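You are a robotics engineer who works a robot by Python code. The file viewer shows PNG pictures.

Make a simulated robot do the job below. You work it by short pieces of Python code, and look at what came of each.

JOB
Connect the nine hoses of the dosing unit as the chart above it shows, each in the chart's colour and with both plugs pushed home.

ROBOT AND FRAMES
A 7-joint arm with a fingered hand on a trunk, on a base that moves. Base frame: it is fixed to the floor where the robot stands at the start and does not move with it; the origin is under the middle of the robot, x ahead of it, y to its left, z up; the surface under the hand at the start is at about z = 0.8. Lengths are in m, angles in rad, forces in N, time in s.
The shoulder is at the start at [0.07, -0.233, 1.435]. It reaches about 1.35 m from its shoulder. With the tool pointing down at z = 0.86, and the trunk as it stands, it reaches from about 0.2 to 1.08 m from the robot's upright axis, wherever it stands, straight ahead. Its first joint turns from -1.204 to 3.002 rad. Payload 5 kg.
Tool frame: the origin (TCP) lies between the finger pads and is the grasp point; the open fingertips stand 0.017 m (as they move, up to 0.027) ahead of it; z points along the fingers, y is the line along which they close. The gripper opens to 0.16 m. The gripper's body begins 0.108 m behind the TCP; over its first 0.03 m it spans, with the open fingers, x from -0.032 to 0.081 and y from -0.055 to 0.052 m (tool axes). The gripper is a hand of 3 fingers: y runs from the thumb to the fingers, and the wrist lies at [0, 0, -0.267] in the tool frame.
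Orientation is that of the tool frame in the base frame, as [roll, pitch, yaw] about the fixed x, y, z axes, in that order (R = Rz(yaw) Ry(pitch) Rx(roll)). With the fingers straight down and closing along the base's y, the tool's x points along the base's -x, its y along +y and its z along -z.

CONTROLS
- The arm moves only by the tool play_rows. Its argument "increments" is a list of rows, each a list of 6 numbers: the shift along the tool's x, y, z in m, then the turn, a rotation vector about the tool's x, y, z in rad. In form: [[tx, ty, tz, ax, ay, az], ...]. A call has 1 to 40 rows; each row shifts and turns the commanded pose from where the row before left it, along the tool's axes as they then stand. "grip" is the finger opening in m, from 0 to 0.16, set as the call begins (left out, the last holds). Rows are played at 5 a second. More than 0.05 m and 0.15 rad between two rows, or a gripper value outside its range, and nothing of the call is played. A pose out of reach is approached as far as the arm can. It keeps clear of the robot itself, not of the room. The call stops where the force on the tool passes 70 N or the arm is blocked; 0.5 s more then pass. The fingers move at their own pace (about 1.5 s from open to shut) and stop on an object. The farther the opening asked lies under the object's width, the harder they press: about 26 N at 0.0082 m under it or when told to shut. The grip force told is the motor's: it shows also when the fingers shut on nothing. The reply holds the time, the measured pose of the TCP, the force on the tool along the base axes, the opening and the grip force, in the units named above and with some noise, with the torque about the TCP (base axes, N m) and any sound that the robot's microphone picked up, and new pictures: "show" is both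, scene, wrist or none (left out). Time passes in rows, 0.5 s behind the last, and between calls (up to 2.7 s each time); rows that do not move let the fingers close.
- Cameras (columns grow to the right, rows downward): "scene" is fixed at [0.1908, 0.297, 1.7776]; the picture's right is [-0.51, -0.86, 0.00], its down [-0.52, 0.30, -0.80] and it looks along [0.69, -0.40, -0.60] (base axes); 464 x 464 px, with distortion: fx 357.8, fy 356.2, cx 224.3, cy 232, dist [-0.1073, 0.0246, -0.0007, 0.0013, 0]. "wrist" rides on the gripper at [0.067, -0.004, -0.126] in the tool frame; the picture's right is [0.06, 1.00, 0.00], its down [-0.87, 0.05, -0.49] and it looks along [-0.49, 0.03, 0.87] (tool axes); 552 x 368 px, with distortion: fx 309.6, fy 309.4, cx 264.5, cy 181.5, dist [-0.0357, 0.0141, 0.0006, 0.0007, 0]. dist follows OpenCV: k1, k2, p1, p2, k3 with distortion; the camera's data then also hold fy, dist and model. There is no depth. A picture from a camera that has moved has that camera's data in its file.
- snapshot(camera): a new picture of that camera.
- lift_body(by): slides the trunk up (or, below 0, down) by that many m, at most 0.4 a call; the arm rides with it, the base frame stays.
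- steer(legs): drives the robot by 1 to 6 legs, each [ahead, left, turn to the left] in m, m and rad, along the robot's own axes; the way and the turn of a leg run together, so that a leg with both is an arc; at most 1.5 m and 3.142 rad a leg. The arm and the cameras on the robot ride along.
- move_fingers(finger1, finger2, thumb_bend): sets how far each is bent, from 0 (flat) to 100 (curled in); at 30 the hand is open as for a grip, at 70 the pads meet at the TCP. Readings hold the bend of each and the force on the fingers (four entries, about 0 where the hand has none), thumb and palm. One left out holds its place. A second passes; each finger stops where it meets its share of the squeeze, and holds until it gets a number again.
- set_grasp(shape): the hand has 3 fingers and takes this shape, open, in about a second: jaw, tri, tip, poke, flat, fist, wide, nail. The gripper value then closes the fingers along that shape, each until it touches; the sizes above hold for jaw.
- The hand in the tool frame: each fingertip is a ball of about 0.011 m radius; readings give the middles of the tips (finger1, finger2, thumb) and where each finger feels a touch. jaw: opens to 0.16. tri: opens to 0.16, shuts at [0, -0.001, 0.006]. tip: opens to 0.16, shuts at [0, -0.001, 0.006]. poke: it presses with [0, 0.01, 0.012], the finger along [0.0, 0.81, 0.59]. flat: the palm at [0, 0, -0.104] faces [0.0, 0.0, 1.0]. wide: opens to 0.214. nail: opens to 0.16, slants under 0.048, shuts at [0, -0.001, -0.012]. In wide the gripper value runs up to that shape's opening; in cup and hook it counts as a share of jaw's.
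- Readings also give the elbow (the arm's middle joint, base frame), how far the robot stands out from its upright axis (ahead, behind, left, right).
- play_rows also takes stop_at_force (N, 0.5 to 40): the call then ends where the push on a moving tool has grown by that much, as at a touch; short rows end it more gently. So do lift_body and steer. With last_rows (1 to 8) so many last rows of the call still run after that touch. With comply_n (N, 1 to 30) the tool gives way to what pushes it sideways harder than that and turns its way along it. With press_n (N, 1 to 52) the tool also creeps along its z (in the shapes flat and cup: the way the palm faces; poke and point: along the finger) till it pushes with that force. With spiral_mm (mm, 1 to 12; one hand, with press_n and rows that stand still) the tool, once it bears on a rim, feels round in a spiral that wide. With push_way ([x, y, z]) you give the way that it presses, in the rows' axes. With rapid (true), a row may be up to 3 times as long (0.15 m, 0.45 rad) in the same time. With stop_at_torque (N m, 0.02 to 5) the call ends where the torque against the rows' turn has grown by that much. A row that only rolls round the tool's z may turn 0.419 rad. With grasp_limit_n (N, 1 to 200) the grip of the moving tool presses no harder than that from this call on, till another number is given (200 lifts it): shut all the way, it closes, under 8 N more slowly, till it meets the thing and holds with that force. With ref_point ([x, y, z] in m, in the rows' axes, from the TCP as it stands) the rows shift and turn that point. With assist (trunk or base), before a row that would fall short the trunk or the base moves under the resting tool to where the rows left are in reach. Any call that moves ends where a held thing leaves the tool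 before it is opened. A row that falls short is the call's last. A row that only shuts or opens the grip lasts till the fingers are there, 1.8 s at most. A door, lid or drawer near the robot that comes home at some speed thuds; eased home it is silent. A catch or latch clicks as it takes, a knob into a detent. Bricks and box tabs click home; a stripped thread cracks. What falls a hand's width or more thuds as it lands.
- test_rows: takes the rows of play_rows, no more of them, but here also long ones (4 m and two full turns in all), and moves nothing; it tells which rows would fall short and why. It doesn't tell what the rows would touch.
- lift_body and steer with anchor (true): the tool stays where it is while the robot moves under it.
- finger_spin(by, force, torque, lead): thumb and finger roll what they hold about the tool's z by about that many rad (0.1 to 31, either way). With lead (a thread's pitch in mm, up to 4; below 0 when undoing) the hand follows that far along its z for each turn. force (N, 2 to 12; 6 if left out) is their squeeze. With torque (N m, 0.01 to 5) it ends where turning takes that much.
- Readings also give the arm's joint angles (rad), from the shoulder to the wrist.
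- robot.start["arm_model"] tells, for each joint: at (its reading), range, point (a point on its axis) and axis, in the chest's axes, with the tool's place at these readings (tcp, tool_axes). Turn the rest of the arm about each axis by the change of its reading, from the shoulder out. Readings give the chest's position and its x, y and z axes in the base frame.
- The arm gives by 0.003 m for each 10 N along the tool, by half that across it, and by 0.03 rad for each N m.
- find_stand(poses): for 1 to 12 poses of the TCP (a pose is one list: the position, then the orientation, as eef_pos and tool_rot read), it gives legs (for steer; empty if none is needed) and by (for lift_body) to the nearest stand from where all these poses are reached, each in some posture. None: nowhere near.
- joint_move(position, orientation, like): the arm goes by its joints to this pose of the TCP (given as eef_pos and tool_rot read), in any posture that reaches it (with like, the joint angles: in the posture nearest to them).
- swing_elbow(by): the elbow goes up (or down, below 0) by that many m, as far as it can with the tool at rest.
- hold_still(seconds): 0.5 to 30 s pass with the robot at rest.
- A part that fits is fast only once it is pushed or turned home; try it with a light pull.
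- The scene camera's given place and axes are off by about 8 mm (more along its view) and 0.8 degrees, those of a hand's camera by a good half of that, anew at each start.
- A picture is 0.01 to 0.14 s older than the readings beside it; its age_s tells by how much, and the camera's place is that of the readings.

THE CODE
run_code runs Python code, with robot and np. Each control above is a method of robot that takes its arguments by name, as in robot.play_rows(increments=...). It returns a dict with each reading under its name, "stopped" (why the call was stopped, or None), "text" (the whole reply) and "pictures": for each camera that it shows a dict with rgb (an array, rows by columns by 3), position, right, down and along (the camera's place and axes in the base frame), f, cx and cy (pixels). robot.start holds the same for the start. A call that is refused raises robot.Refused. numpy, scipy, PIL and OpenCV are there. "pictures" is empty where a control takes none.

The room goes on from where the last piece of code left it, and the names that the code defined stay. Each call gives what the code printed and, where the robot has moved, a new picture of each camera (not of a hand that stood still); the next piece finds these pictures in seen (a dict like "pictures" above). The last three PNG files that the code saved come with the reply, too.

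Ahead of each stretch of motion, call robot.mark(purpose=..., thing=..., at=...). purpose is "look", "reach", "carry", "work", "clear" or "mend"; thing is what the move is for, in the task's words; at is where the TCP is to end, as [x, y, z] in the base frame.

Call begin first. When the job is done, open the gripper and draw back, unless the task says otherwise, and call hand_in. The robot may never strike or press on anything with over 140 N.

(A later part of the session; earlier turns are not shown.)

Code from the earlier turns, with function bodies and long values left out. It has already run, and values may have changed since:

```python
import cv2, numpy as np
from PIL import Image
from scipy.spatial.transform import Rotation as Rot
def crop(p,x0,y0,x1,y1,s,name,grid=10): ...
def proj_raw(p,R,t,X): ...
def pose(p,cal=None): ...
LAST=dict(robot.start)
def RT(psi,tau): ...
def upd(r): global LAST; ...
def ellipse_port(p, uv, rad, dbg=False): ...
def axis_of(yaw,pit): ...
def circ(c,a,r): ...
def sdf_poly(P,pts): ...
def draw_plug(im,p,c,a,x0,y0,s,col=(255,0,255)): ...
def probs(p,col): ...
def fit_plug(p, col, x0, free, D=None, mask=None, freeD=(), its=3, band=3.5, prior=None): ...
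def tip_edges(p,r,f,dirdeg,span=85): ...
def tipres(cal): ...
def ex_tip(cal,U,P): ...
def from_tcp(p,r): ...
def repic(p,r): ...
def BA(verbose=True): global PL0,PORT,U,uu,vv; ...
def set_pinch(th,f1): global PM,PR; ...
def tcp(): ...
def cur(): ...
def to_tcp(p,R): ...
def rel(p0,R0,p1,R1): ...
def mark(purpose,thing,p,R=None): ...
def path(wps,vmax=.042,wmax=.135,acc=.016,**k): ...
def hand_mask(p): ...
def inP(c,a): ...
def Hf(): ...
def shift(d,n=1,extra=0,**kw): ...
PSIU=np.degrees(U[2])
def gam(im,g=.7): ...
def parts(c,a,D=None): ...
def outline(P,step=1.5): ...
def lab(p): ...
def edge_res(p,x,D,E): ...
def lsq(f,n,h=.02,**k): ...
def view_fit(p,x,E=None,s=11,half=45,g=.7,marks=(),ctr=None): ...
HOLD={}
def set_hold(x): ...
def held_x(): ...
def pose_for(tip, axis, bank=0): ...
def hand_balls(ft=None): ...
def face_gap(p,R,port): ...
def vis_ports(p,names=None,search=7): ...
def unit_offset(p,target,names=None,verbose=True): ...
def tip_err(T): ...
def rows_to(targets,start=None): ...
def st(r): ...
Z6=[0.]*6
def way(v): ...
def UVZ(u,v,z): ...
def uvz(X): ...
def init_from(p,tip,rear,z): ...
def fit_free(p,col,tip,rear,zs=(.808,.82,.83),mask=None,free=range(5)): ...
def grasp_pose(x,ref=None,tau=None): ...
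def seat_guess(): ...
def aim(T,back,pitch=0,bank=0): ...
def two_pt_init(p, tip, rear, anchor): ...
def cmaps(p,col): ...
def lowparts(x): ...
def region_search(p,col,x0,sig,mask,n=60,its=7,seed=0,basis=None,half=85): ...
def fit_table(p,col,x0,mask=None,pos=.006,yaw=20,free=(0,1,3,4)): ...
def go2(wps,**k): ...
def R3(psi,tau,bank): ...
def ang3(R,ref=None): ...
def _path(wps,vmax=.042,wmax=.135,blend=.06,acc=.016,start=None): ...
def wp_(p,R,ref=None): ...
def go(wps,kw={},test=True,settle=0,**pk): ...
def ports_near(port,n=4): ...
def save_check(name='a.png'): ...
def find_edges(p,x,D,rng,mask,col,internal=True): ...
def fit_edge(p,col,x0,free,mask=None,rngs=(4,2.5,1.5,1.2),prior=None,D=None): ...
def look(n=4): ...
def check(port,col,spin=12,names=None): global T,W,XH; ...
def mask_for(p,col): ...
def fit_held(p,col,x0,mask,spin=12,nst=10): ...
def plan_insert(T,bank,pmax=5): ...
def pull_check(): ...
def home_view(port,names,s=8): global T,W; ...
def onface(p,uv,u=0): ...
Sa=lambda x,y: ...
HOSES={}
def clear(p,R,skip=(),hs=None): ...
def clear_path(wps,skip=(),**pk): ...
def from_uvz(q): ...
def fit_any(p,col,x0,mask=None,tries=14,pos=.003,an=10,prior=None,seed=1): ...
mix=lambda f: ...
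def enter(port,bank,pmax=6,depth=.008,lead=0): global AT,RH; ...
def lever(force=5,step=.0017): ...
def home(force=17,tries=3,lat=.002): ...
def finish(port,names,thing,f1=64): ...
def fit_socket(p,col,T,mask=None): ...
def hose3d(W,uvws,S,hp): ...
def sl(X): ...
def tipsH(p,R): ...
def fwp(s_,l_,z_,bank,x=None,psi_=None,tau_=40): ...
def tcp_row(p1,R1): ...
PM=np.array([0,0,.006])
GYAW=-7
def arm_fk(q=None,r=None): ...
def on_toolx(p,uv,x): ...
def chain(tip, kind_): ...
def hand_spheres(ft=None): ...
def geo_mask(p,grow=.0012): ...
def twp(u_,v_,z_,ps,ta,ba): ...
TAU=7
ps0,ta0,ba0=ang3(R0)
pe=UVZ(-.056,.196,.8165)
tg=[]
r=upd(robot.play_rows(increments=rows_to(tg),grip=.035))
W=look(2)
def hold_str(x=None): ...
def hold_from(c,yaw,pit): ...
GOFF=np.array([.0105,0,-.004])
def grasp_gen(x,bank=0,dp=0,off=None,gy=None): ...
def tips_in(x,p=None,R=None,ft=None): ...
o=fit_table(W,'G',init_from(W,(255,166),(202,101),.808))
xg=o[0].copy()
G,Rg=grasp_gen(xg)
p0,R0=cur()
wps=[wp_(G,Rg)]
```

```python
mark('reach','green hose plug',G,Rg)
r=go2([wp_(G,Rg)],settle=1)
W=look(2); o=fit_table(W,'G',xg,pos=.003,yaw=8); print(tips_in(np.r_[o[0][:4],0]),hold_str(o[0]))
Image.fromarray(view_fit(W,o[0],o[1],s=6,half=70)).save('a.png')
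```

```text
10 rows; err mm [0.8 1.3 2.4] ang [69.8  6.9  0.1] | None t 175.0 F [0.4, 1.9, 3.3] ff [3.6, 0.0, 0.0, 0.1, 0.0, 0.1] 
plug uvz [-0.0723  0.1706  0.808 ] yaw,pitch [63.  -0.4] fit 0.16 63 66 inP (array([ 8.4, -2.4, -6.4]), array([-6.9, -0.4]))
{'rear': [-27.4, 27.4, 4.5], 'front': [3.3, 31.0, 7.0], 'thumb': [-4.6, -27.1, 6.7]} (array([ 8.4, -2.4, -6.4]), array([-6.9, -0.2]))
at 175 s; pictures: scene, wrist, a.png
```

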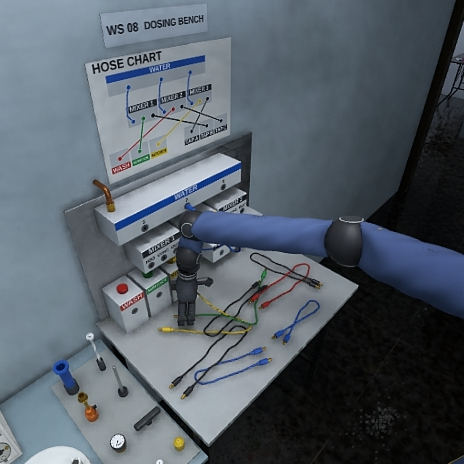

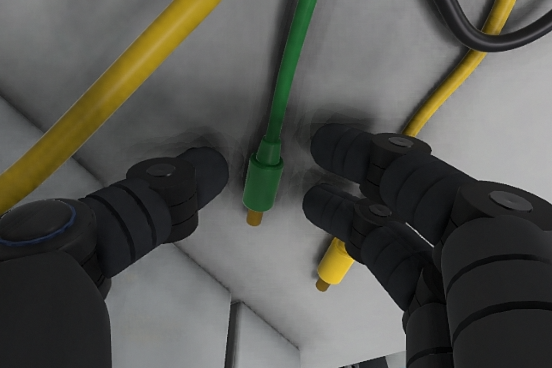

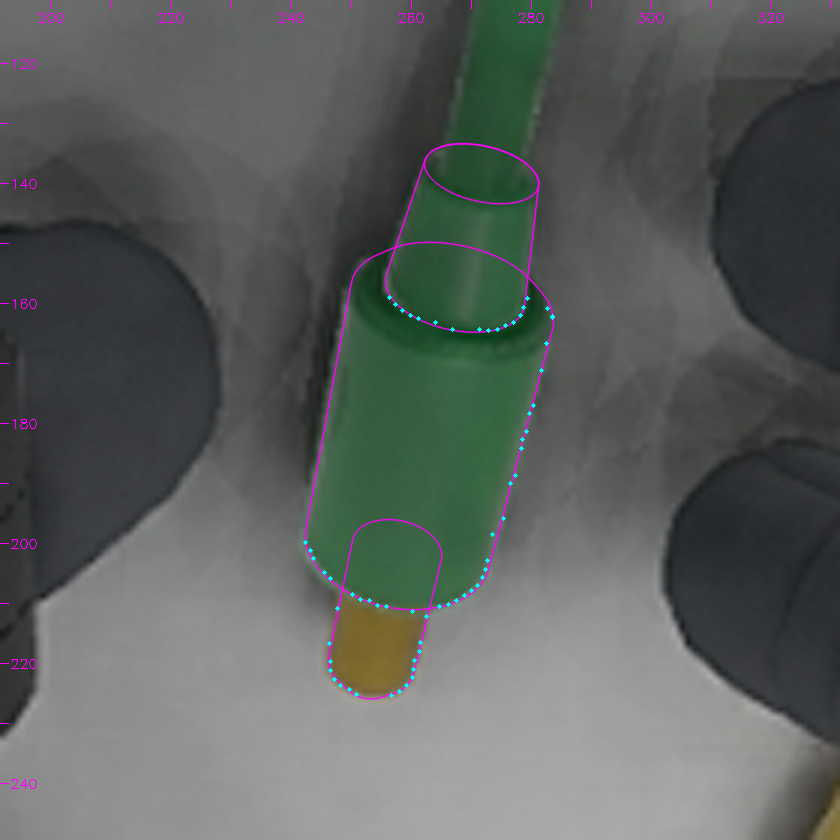

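```python
o2=fit_edge(W,'G',o[0],range(5),mask=mask_for(W,'G'),rngs=(2,1.5,1.2)); print(uvz(o2[0][:3]),np.degrees(o2[0][3:]),o2[2:],tips_in(np.r_[o2[0][:4],0]))
a=axis_of(o[0][3],0); l=np.cross([0,0,1.],a)
r=shift(-a*.0024-l*.0012)
r=upd(robot.play_rows(increments=[Z6]*3,grip=0)); st(r); print(r['fingertips'],r['bend'],r['opening'],r['finger_force'],r.get('touch'))
hold_from([10.5,-1,-5],-7,0)
W=look(2); o=fit_any(W,'G',held_x(),tries=8,pos=.002,an=4); set_hold(o[0]); print(tips_in(o[0]))
Image.fromarray(view_fit(W,o[0],o[1],s=6,half=70)).save('a.png')
```

```text
[-0.0722  0.1705  0.8081] [63.0084877  -0.44803322] (0.1780926809038874, 84) {'rear': [-27.4, 27.5, 4.4], 'front': [3.3, 31.1, 7.0], 'thumb': [-4.6, -27.0, 6.6]}
moved [-1.  -3.4 -0.7] None t 175.7 F [0.4, 1.2, 5.3] None ff [5.1, 0.0, 0.0, 0.1, 0.1, 0.0] 
None | t 177.8 F(u,v,z) [-2.4  1.8  7.5] mean [-1.5, 0.82, 5.3] ff [7.3, 0.2, 0.0, 0.0, 1.4, 0.0] []
[[0.0145, 0.0097, 0.0075], [-0.0146, 0.0158, 0.0073], [0.0007, -0.0168, 0.0051]] [70.0, 68.0, 68.0] 0.0048 4.0 [[0.0209, 0.0078, 0.019], [-0.0148, 0.0061, 0.01], [-0.0013, -0.0075, 0.009]]
plug uvz [-0.0724  0.172   0.8065] yaw,pitch [71.6  0.1] fit 0.23 49 56 in hand (array([14.2, -1.3, -8.3]), array([1.8, 0.3]))
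{'rear': [-28.0, 11.8, 5.2], 'front': [1.0, 17.0, 8.8], 'thumb': [-15.4, -15.1, 9.2]}
at 178 s; pictures: scene, wrist, a.png
```

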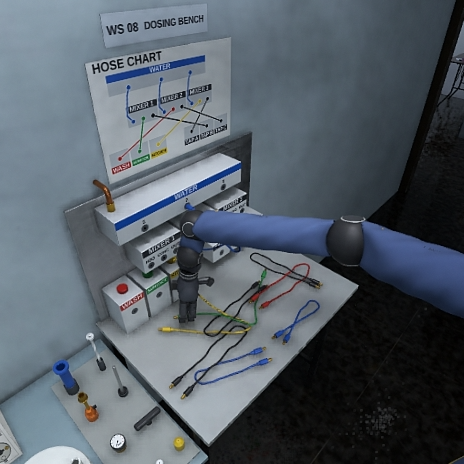

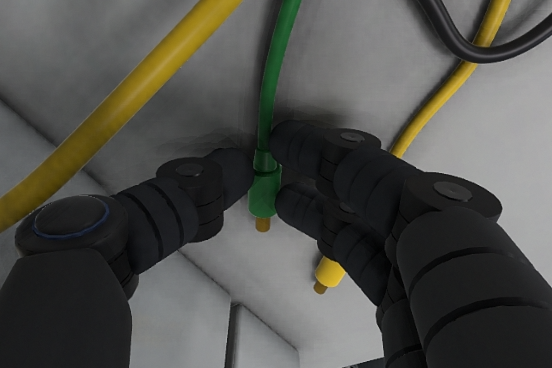

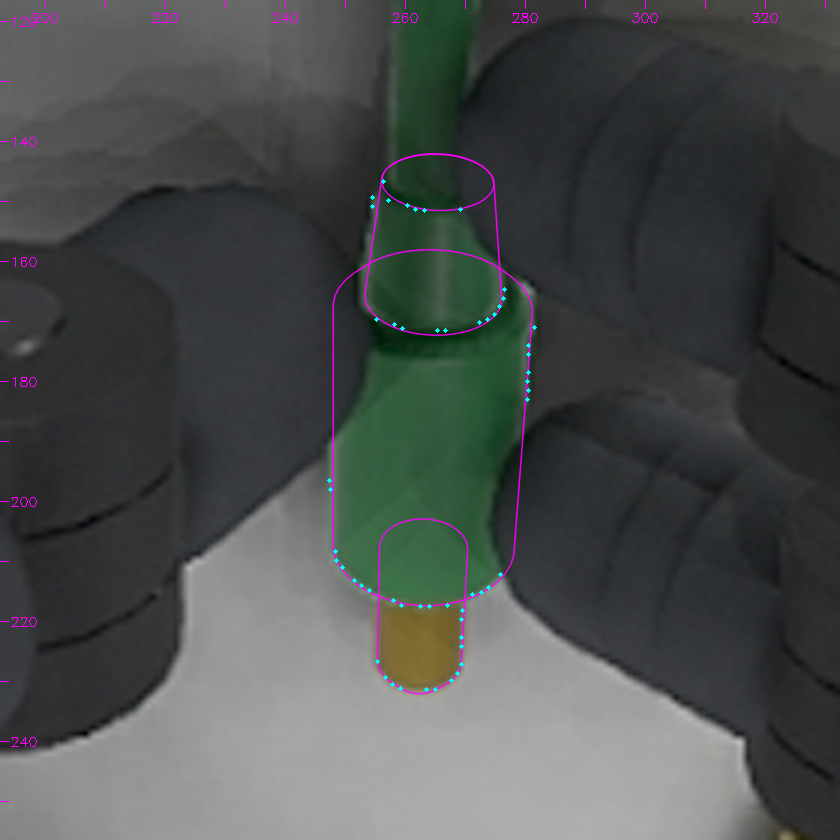

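```python
W=look(3); x0=o[0].copy(); t_=pose(W)[1]; x0[:3]=t_+(x0[:3]-t_)*(.808-t_[2])/(x0[2]-t_[2])
o=fit_edge(W,'G',x0,(0,1,3),mask=mask_for(W,'G'),rngs=(3,2,1.5,1.2)); print(o[2:],hold_str(o[0]),tips_in(o[0]))
pt,Rt=tcp(); a=axis_of(*o[0][3:]); l=np.cross([0,0,1.],a); l/=np.linalg.norm(l); F=np.stack([a,l,np.cross(a,l)],1)
print([((pt+Rt@np.array(t)-o[0][:3])@F*1000).round(1) for t in LAST['touch']])
Image.fromarray(view_fit(W,o[0],o[1],s=9,half=50)).save('a.png')
```

```text
(0.1963449684710099, 51) (array([12.8, -1.4, -6.8]), array([1.9, 0.3])) {'rear': [-26.6, 12.0, 3.7], 'front': [2.5, 17.1, 7.3], 'thumb': [-14.0, -15.0, 7.6]}
[array([-31.6,  10.3,  -8.5]), array([2.7, 7.4, 4.6]), array([-11.3,  -5.7,   4. ])]
at 178 s; pictures: a.png
```

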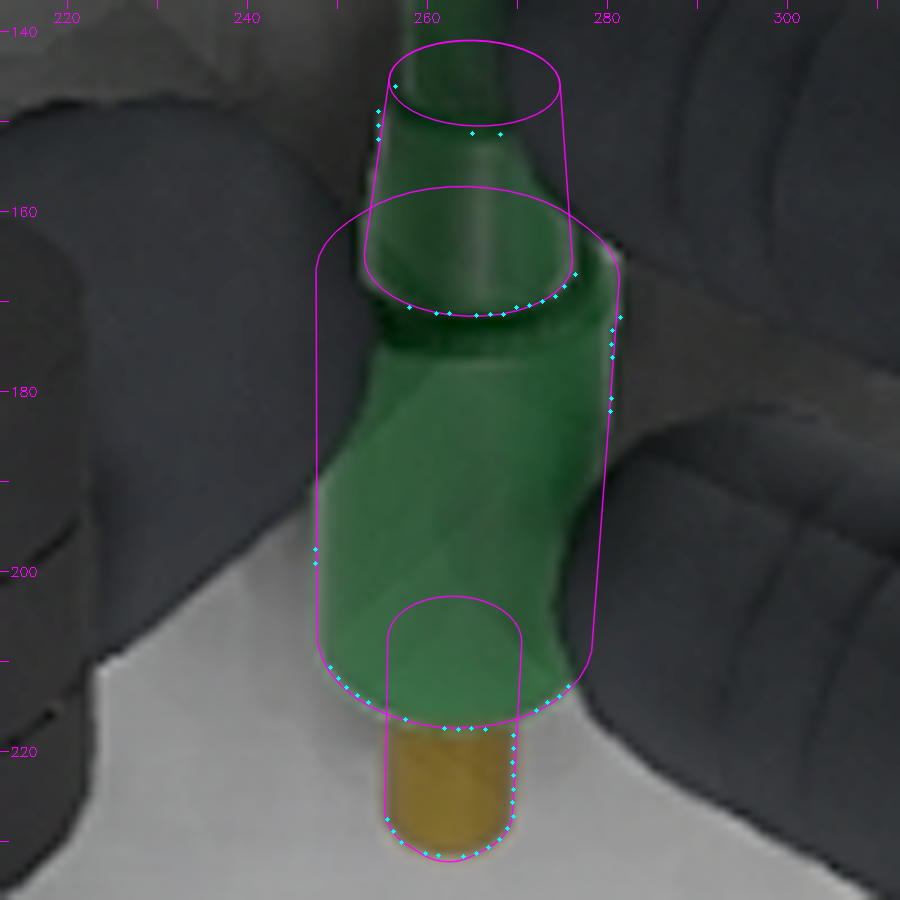

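```python
r=upd(robot.move_fingers(finger1=63,finger2=63,thumb_bend=63)); st(r); print(r['fingertips'],r['bend'])
p0,R0=cur(); ps0,ta0,ba0=ang3(R0); a=axis_of(np.radians(ps0-7),0)
r=upd(robot.play_rows(increments=rows_to([(p0+a*.002+[0,0,-.0003],R3(ps0,3,1))]))); st(r)
W=look(2); o=fit_table(W,'G',o[0],pos=.003,yaw=8); print(tips_in(np.r_[o[0][:4],0]),hold_str(o[0]))
Image.fromarray(view_fit(W,o[0],o[1],s=6,half=70)).save('a.png')
```

```text
None | t 179.1 F(u,v,z) [-3.4 -0.3  9.6] mean [-0.19, -0.2, 5.37] ff [10.4, 0.0, 0.0, 0.0, 0.1, 0.0] []
[[0.0146, 0.0242, 0.0076], [-0.016, 0.0229, 0.0071], [-0.0002, -0.0281, 0.005]] [63.0, 64.0, 62.0]
None | t 179.8 F(u,v,z) [0.4 0.9 4.3] mean None ff [0.4, 0.1, 0.0, 0.0, 3.6, 0.1] []
plug uvz [-0.0655  0.1664  0.808 ] yaw,pitch [59.4 -0.4] fit 0.14 65 68 inP (array([ 9.9, -8.4, -5.4]), array([-10.4,  -0.2]))
{'rear': [-29.6, 23.0, 5.5], 'front': [0.4, 31.8, 5.7], 'thumb': [-5.8, -20.6, 6.0]} (array([10.3, -8.4, -4.7]), array([-10.4,   3.7]))
at 180 s; pictures: scene, wrist, a.png
```

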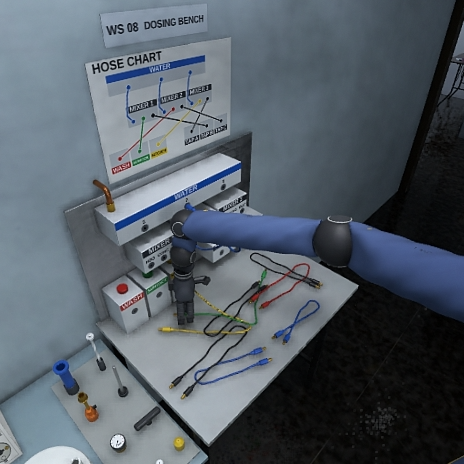

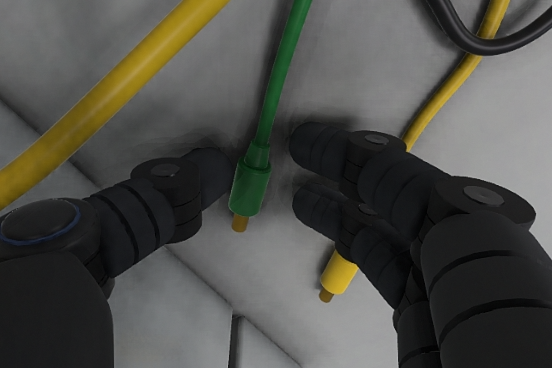

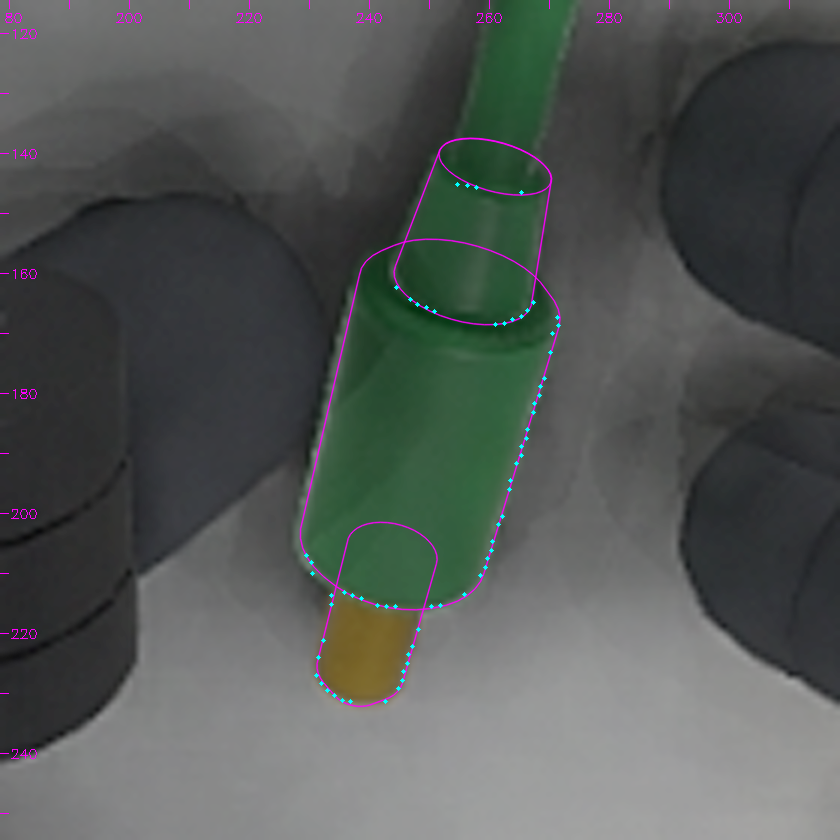

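```python
TAU=3
r=upd(robot.move_fingers(finger1=68.5,finger2=69,thumb_bend=69)); st(r); print(r['fingertips'],r['bend'],r['finger_force'],r.get('touch'))
hold_from([10.5,-1,-5.5],-7,0)
W=look(2); o=fit_any(W,'G',held_x(),tries=8,pos=.002,an=4); set_hold(o[0]); print(tips_in(o[0]))
def touch_in(x):
    pt,Rt=tcp(); a=axis_of(*x[3:]); l=np.cross([0,0,1.],a); l/=np.linalg.norm(l); F=np.stack([a,l,np.cross(a,l)],1)
    return [None if t is None else ((pt+Rt@np.array(t)-x[:3])@F*1000).round(1).tolist() for t in LAST.get('touch',[])]
print(touch_in(o[0]))
Image.fromarray(view_fit(W,o[0],o[1],s=7,half=60)).save('a.png')
```

```text
None | t 181.1 F(u,v,z) [-1.7  0.5  7.3] mean [1.42, -0.15, 7.78] ff [5.8, 3.3, 0.1, 0.0, 2.7, 0.0] []
[[0.0147, 0.0194, 0.0073], [-0.0152, 0.0103, 0.0049], [0.0001, -0.0137, 0.002]] [65.0, 70.0, 67.0] 5.9 [[0.0212, 0.017, 0.0203], [-0.0125, 0.0032, 0.0099], [-0.002, -0.0062, 0.0081]]
plug uvz [-0.068   0.1699  0.8059] yaw,pitch [50.9  0.9] fit 0.17 51 57 in hand (array([ 12.5,  -6. , -10.3]), array([-19.,   1.]))
{'rear': [-33.7, 15.1, 9.1], 'front': [-2.6, 16.1, 12.6], 'thumb': [-9.4, -11.7, 14.3]}
[[-38.7, 11.2, -4.2], [-2.7, 8.7, 7.3], [-9.6, -3.7, 8.4]]
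at 181 s; pictures: scene, wrist, a.png
```

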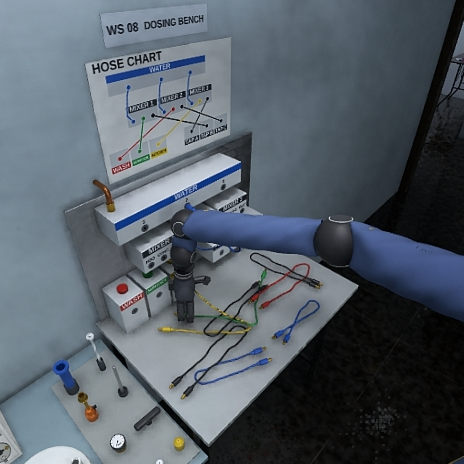

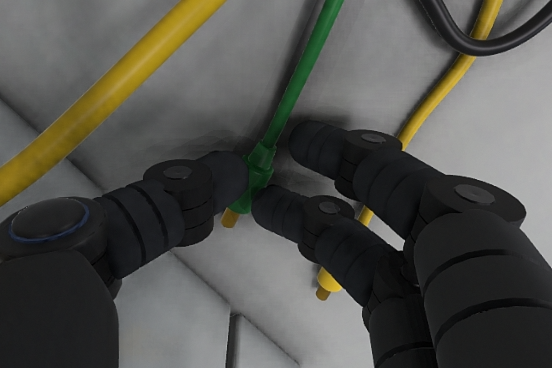

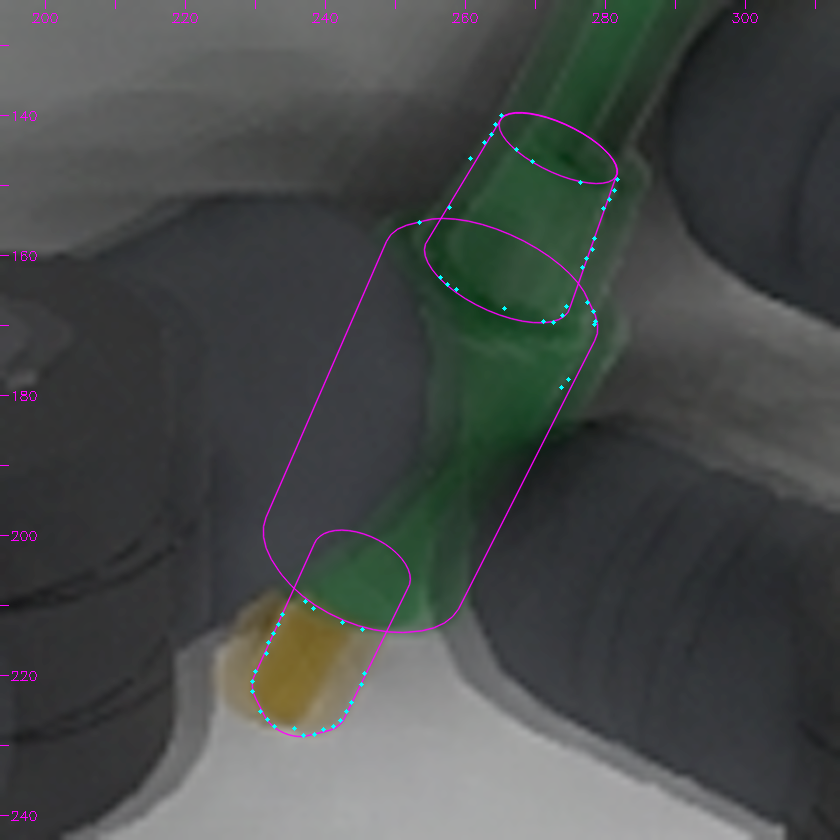

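```python
W=look(2); o=fit_any(W,'G',o[0],tries=10,pos=.002,an=4); print(tips_in(o[0]))
Image.fromarray(np.hstack([view_fit(W,o[0],o[1],s=7,half=60),gam(crop(W,210,110,330,230,7,None),.45)])).save('a.png')
```

```text
plug uvz [-0.0718  0.1687  0.8107] yaw,pitch [59.  -1.2] fit 0.14 67 73 in hand (array([ 9.3, -3.6, -5.5]), array([-10.9,  -1.3]))
{'rear': [-27.9, 18.0, 3.2], 'front': [2.9, 14.6, 7.8], 'thumb': [-7.7, -11.9, 9.1]}
at 182 s; pictures: a.png
```

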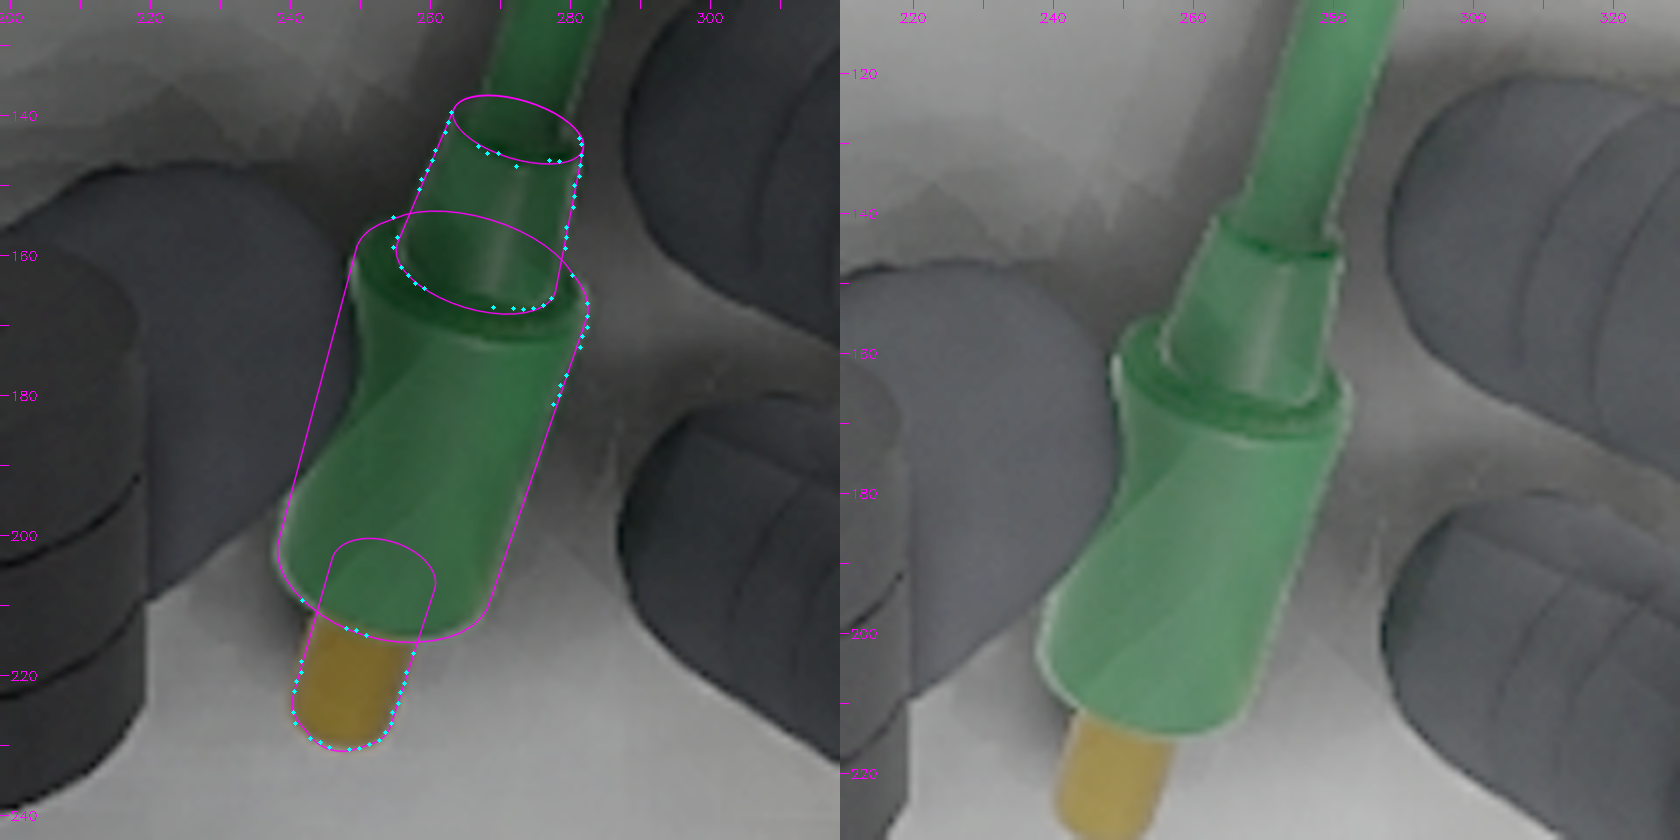

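```python
r=upd(robot.hold_still(seconds=.5)); print(r['text'])
W=look(1); Image.fromarray(gam(crop(W,210,110,330,230,7,None),.45)).save('a.png')
```

```text
time: 182.5
eef_pos: [0.943, 0.0122, 0.8211]
tool_rot: [3.128, 0.053, -1.923]
wrist_force: [1.0, -1.8, 9.2]
mean force: [-0.82, -0.48, 8.12]
moment: [-0.16, -0.05, -0.02]
opening: 0.0251
finger_force: 5.7
shape: fingers
bend: [65.0, 69.0, 69.0]
finger forces: [2.0, 0.7, 0.0, 0.0, 7.7, 0.0]
fingertips: [[0.0147, 0.0194, 0.0073], [-0.0154, 0.0133, 0.0076], [-0.0001, -0.0174, 0.0069]]
touch: [[0.0209, 0.0186, 0.0207], [-0.013, 0.0031, 0.0111], [0.006, -0.0187, 0.02]]
joint angles: [1.25, 0.115, -1.459, 0.799, -1.354, -0.239, -0.586]
elbow: [0.6053, -0.2597, 1.2667]
trunk travel left (down, up): [-0.826, 0.114]
robot x, y, heading: [-0.0028, -0.0001, -0.001]
stands out: [1.026, 0.28, 0.28, 0.354]
chest position: [0.007, -0.0023, 1.4388]
chest axes: [[1.0, 0.0, -0.005], [0.0001, 1.0, 0.0021], [0.005, -0.0021, 1.0]]
at 182 s; pictures: scene, wrist, a.png
```

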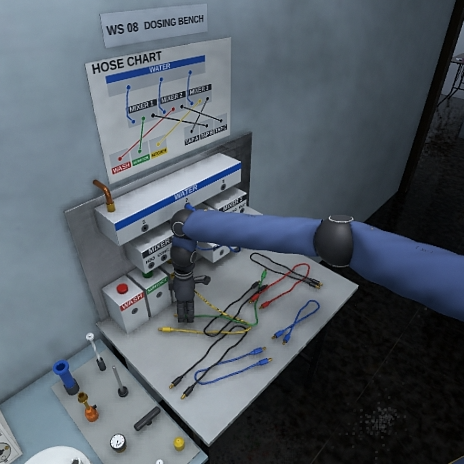

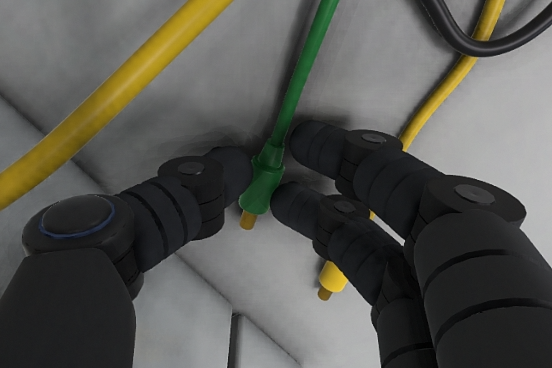

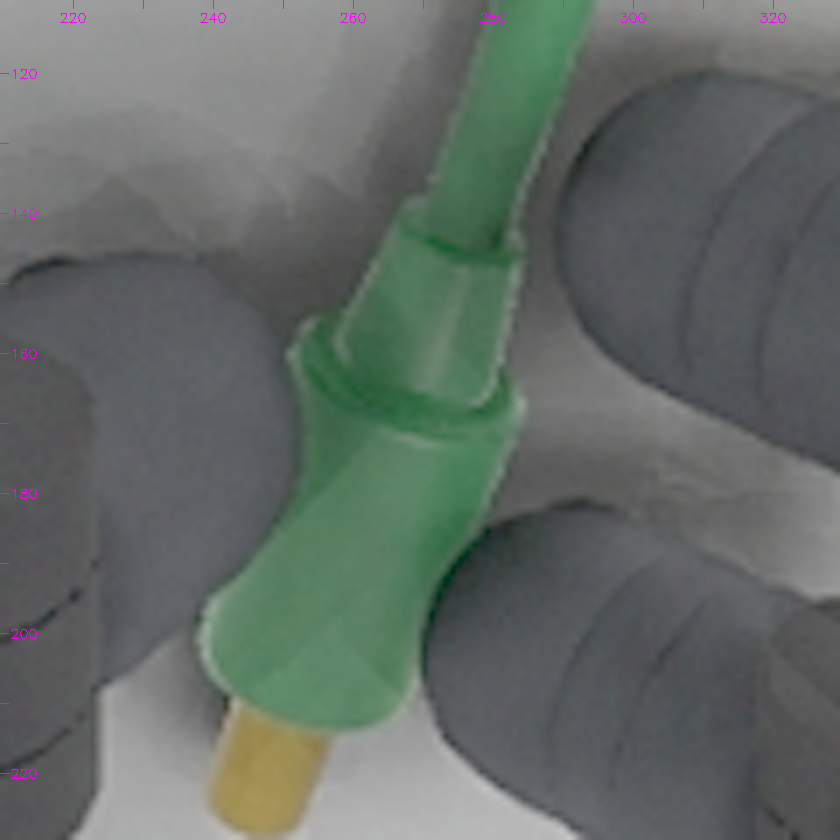

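```python
p0,R0=cur(); ps0,ta0,ba0=ang3(R0)
robot.mark(purpose='mend',thing='green hose plug, change to the nail grip',at=[float(v) for v in UVZ(-.1,.2,.856)])
r=go2([(p0+[0,0,.02],ps0,3,0),(UVZ(-.10,.20,.85),ps0-3,3,0)],kw=dict(grip=.03))
r=upd(robot.set_grasp(shape='nail')); print(r['fingertips'],r['bend'],r['opening'],r['finger forces'])
W=look(1); o=fit_any(W,'G',np.r_[UVZ(-.066,.166,.808),np.radians(59),0],tries=8,pos=.004,an=6)
Image.fromarray(view_fit(W,o[0],o[1],s=6,half=70)).save('a.png')
```

```text
4 rows; err mm [ 0.8  1.  -1.4] ang [66.5  3.3  0.1] | None t 183.7 F [0.3, 0.4, 0.4] ff [0.0, 0.1, 0.0, 0.0, 0.1, 0.0] 
[[0.0156, 0.0877, 0.0078], [-0.0145, 0.0861, 0.0074], [-0.0003, -0.0896, 0.0056]] [31.0, 32.0, 32.0] 0.1594 [0.0, 0.1, 0.0, 0.0, 0.0, 0.0]
plug uvz [-0.0701  0.1664  0.8066] yaw,pitch [59.   0.2] fit 0.14 63 63 in hand (array([ -8.7, -44.5, -41.7]), array([-7.6, -0.1]))
at 185 s; pictures: scene, wrist, a.png
```

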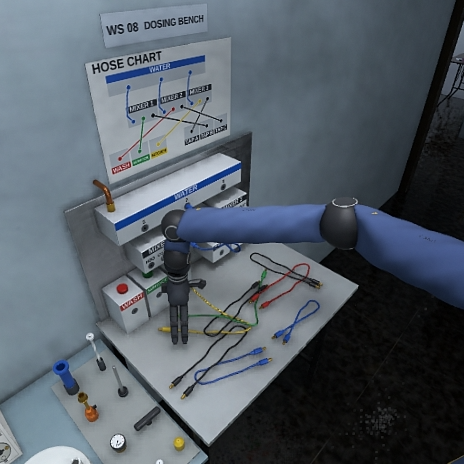

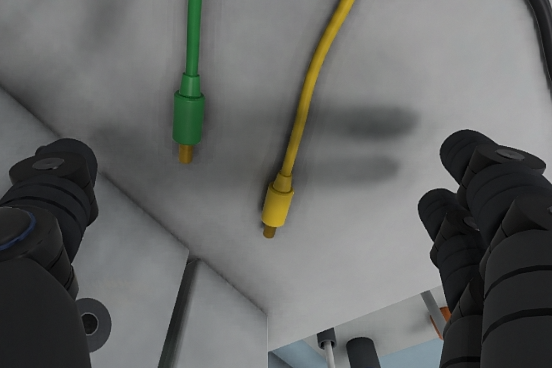

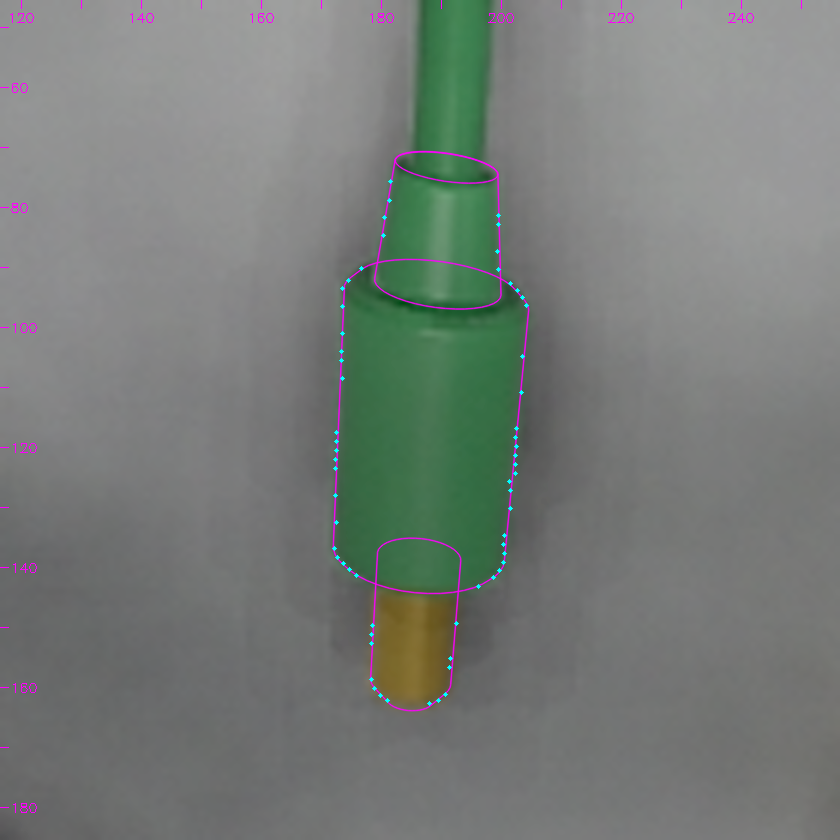

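```python
xg=fit_table(W,'G',np.r_[o[0][:2],.808,o[0][3],0],pos=.002,yaw=4)[0]; xg[2]=.808; xg[4]=0
GOFF=np.array([.0095,0,-.003]); G,Rg=grasp_gen(xg); mark('reach','green hose plug',G,Rg)
rows,poses=path([wp_(G+[0,0,.012],Rg)],vmax=.016,acc=.005)
r=upd(robot.play_rows(increments=[Z6]+rows,grip=.028)); st(r); print(len(rows),r['fingertips'],r['bend'],r['opening'])
W=look(2); o=fit_table(W,'G',xg,pos=.002,yaw=4); print(tips_in(np.r_[o[0][:4],0]))
Image.fromarray(gam(crop(W,100,80,460,300,4,None,20),.5)).save('a.png')
```

```text
plug uvz [-0.0707  0.1663  0.808 ] yaw,pitch [58.6 -1.6] fit 0.17 62 65 inP (array([ -8.9, -44.1, -40.4]), array([-8. , -1.5]))
None | t 189.0 F(u,v,z) [-5.   9.9  2.6] mean None ff [0.0, 0.1, 0.0, 0.0, 10.9, 0.1] []
7 [[0.0153, 0.0248, -0.0125], [-0.015, 0.0257, -0.0126], [0.0007, -0.0244, -0.0123]] [68.0, 68.0, 55.0] 0.0278
plug uvz [-0.0719  0.1669  0.808 ] yaw,pitch [59.  0.] fit 0.17 58 62 inP (array([  8.5,  -2.9, -17.2]), array([-7. , -0.1]))
{'rear': [-27.8, 25.1, 34.5], 'front': [2.1, 29.7, 35.8], 'thumb': [-7.3, -21.9, 35.8]}
at 189 s; pictures: scene, wrist, a.png
```

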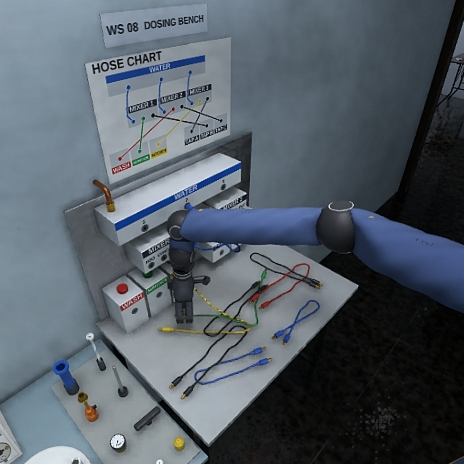

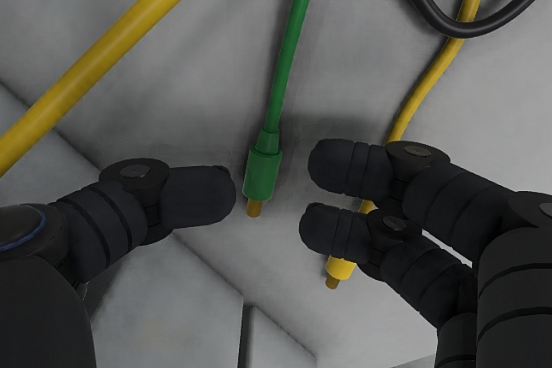

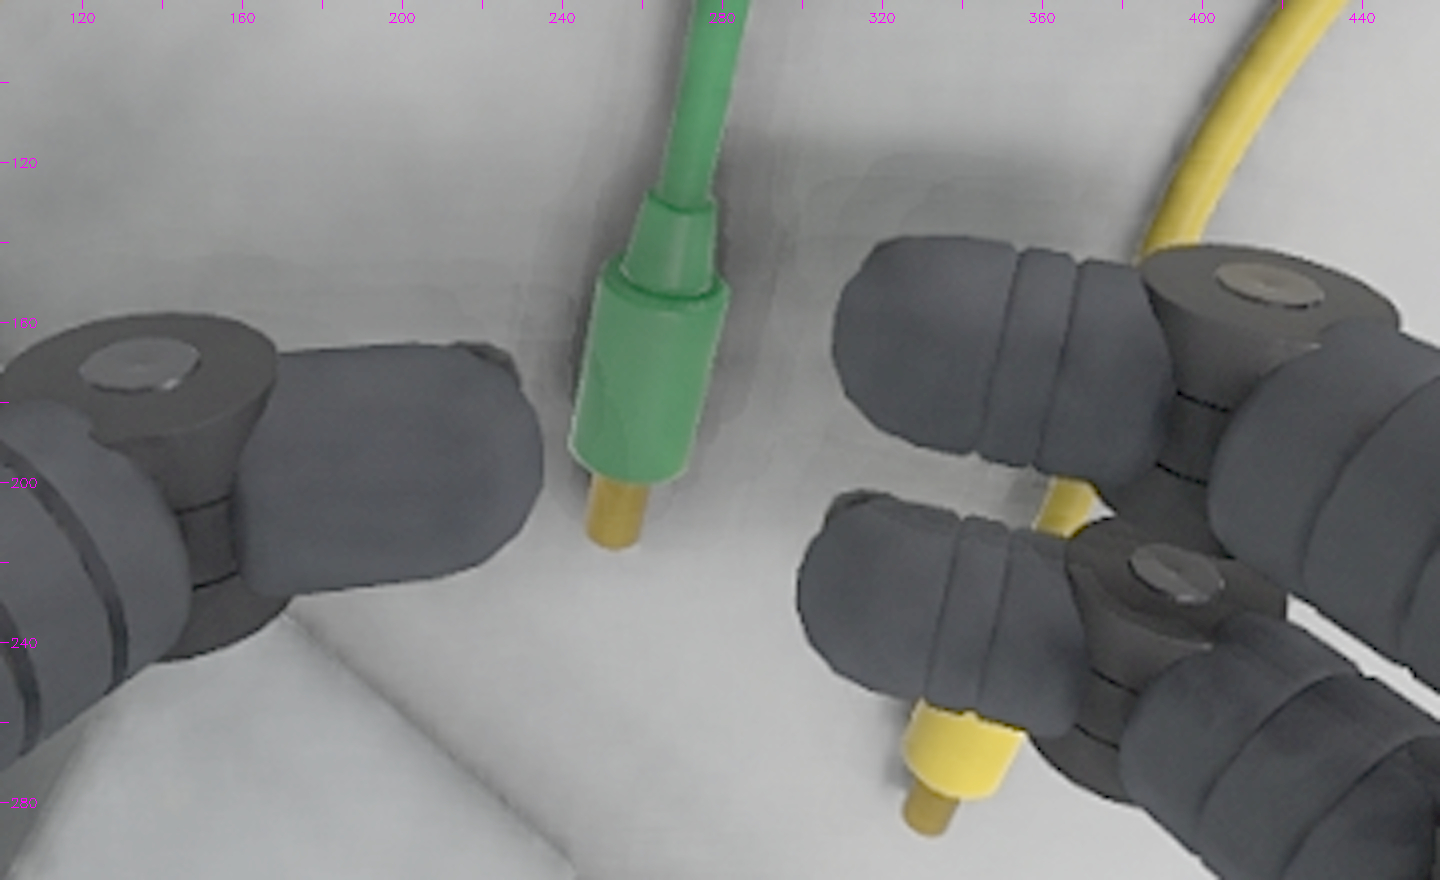

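```python
print(LAST.get('touch'),LAST['moment']); pt,Rt=tcp()
if LAST.get('touch'): print([None if t is None else uvz(pt+Rt@np.array(t)) for t in LAST['touch']])
print('thumb dip',on_toolx(W,[(134,170)],.0135),'pip',on_toolx(W,[(5,225)],.0175))
print('f1 dip',on_toolx(W,[(417,150)],.0275),'pip',on_toolx(W,[(550,207)],.031))
print(uvz(pt))
```

```text
[None, None, [0.0089, -0.0785, -0.0537]] [-0.54, -0.6, 0.25]
[None, None, array([-0.0276,  0.1042,  0.8858])]
thumb dip [[ 0.0135 -0.0482 -0.0213]] pip [[ 0.0175 -0.0646 -0.0591]]
f1 dip [[ 0.0275  0.0477 -0.0219]] pip [[ 0.031   0.0612 -0.0594]]
[-0.0801  0.1623  0.8311]
at 189 s; pictures: none, as the robot has not moved
```

```python
PM=np.array([0,0,-.0125])
def chain(tip,kind_):
    y=-tip[1] if kind_=='th' else tip[1]
    if kind_=='th': dip=[y+.0238,tip[2]-.009]; pip=[.0646+(y-.0244)*.3,-.0591]; sg=-1; x=0; rr=(.0115,.014,.018,.018)
    else: dip=[y+.023,tip[2]-.0094]; pip=[.0612+(y-.0248)*.3,-.0594]; sg=1; x=tip[0]; rr=(.0105,.013,.016,.016)
    return list(zip([list(tip),[x,sg*dip[0],dip[1]],[x,sg*pip[0],pip[1]],[x,sg*.04,-.105]],rr))
HS=hand_spheres(); p0,R0=cur(); print(uvz(p0),clear(p0,R0))
xg=o[0].copy(); xg[4]=0; a=axis_of(xg[3],0); l=np.cross([0,0,1.],a); G,Rg=grasp_gen(xg); print(((G-p0)@np.stack([a,l,[0,0,1]],1)*1000).round(1))
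d=G-p0; base=p0+a*(d@a)
tg=[(base+l*.005+[0,0,-.002],Rg),(base+l*.0065+[0,0,-.010],Rg),(base+l*.006+[0,0,-.019],Rg),(base+l*.003+[0,0,-.025],Rg),(base+l*.001+[0,0,-.029],Rg)]
print([clear(*q)['plugs'] for q in tg])
r=upd(robot.play_rows(increments=rows_to(tg))); st(r); print(uvz(cur()[0]))
r=upd(robot.play_rows(increments=[Z6]*5,press_n=3)); st(r); print(uvz(cur()[0]),r['fingertips'],r.get('touch'))
W=look(2); o=fit_table(W,'G',xg,pos=.002,yaw=4); print(tips_in(np.r_[o[0][:4],0]),touch_in(np.r_[o[0][:4],0]))
Image.fromarray(view_fit(W,o[0],o[1],s=6,half=70)).save('a.png')
```

```text
[-0.0806  0.162   0.8436] {'table': (32, 'f1'), 'unit': (15, 'th-KIT'), 'plugs': (-3, 'th-KIT'), 'blue': (60, 'wrist'), 'yel': (0, 'th')}
[  0.1  -2.4 -32.6]
[(0, 'th-KIT'), (1, 'th-KIT'), (4, 'th-KIT'), (3, 'th-KIT'), (3, 'th-KIT')]
None | t 190.3 F(u,v,z) [-0.4  0.8  2. ] mean None ff [1.8, 0.0, 0.1, 0.0, 1.0, 0.1] []
[-0.0784  0.1614  0.812 ]
None | t 191.8 F(u,v,z) [-0.7  0.4  2.2] mean [-0.51, 0.35, 2.89] ff [2.7, 0.0, 0.0, 0.0, 0.3, 0.0] []
[-0.0785  0.1614  0.812 ] [[0.0151, 0.0245, -0.0131], [-0.015, 0.0257, -0.0126], [-0.0007, -0.0263, -0.0128]] [[0.0203, 0.0182, -0.0015], None, [0.0019, -0.0264, -0.0012]]
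plug uvz [-0.0712  0.1669  0.808 ] yaw,pitch [59.5  0.1] fit 0.16 48 51 inP (array([ 8.8, -2.2, -3.9]), array([-6.3,  0.2]))
{'rear': [-26.7, 23.8, 4.2], 'front': [3.1, 28.3, 5.5], 'thumb': [-5.4, -25.0, 3.8]} [[-30.5, 17.3, -7.8], None, [-7.4, -25.0, -8.0]]
at 192 s; pictures: scene, wrist, a.png
```

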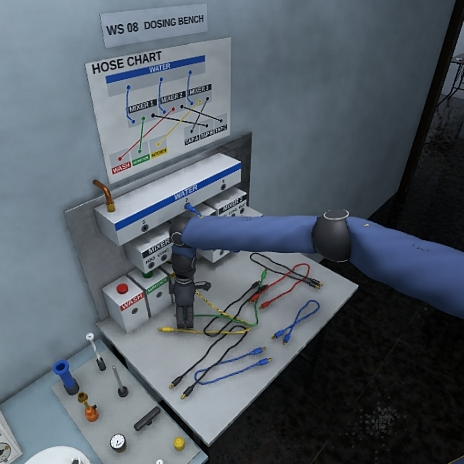

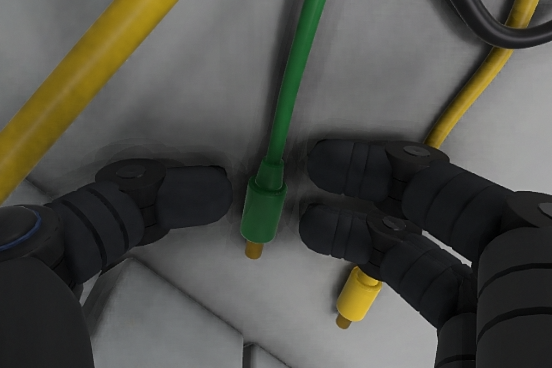

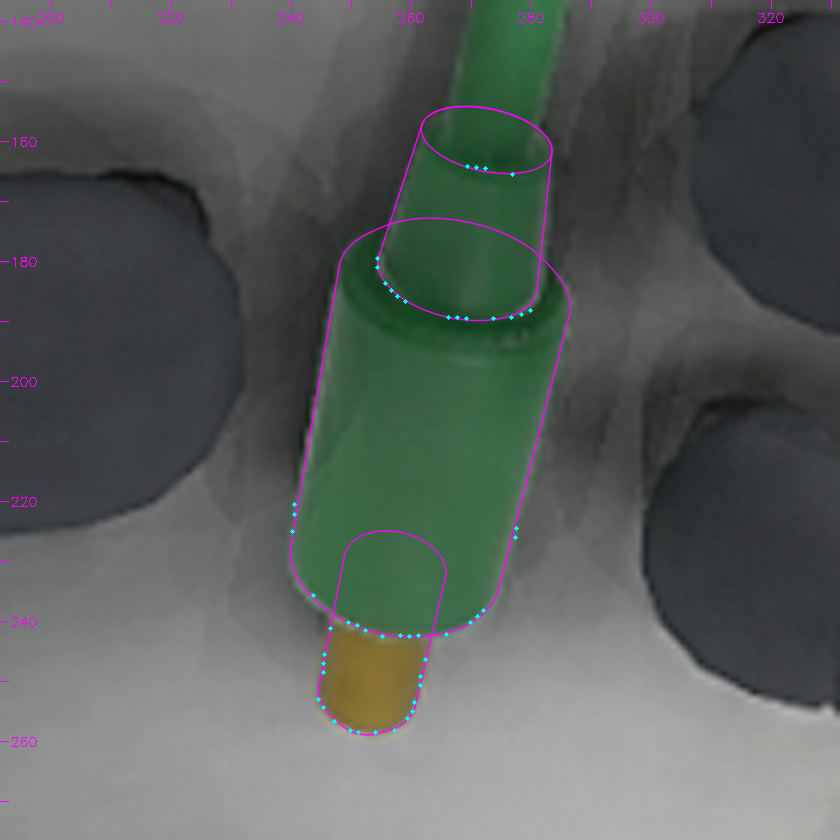

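```python
r=upd(robot.play_rows(increments=[Z6]*3,grip=.005)); st(r); print(r['fingertips'],r['bend'],r['opening'],r['finger_force'],r.get('touch'))
hold_from([9,-1,-4],-5,0)
W=look(1); o=fit_any(W,'G',held_x(),tries=8,pos=.002,an=4); set_hold(o[0]); print(tips_in(o[0]),touch_in(o[0]))
Image.fromarray(view_fit(W,o[0],o[1],s=7,half=60)).save('a.png')
```

```text
None | t 193.1 F(u,v,z) [-0.6  1.1  0.7] mean [-0.47, 0.34, 1.53] ff [7.0, 9.9, 0.1, 0.0, 18.6, 0.1] []
[[0.0151, 0.0143, -0.0128], [-0.0154, 0.0148, -0.0127], [0.0002, -0.0144, -0.0148]] [73.0, 73.0, 87.0] 0.0099 20.4 [[0.0144, 0.0056, -0.0108], [-0.0145, 0.0084, -0.0102], [-0.0018, -0.0062, -0.01]]
plug uvz [-0.073   0.1664  0.8094] yaw,pitch [61.1 -0.9] fit 0.15 57 65 in hand (array([ 8.3, -0.3, -2.4]), array([-4.4, -1.3]))
{'rear': [-24.5, 12.7, 1.6], 'front': [5.8, 15.5, 3.9], 'thumb': [-7.6, -14.8, 4.2]} [[-23.0, 4.2, -0.5], [5.6, 9.2, 1.2], [-5.9, -6.4, -0.3]]
at 193 s; pictures: scene, wrist, a.png
```

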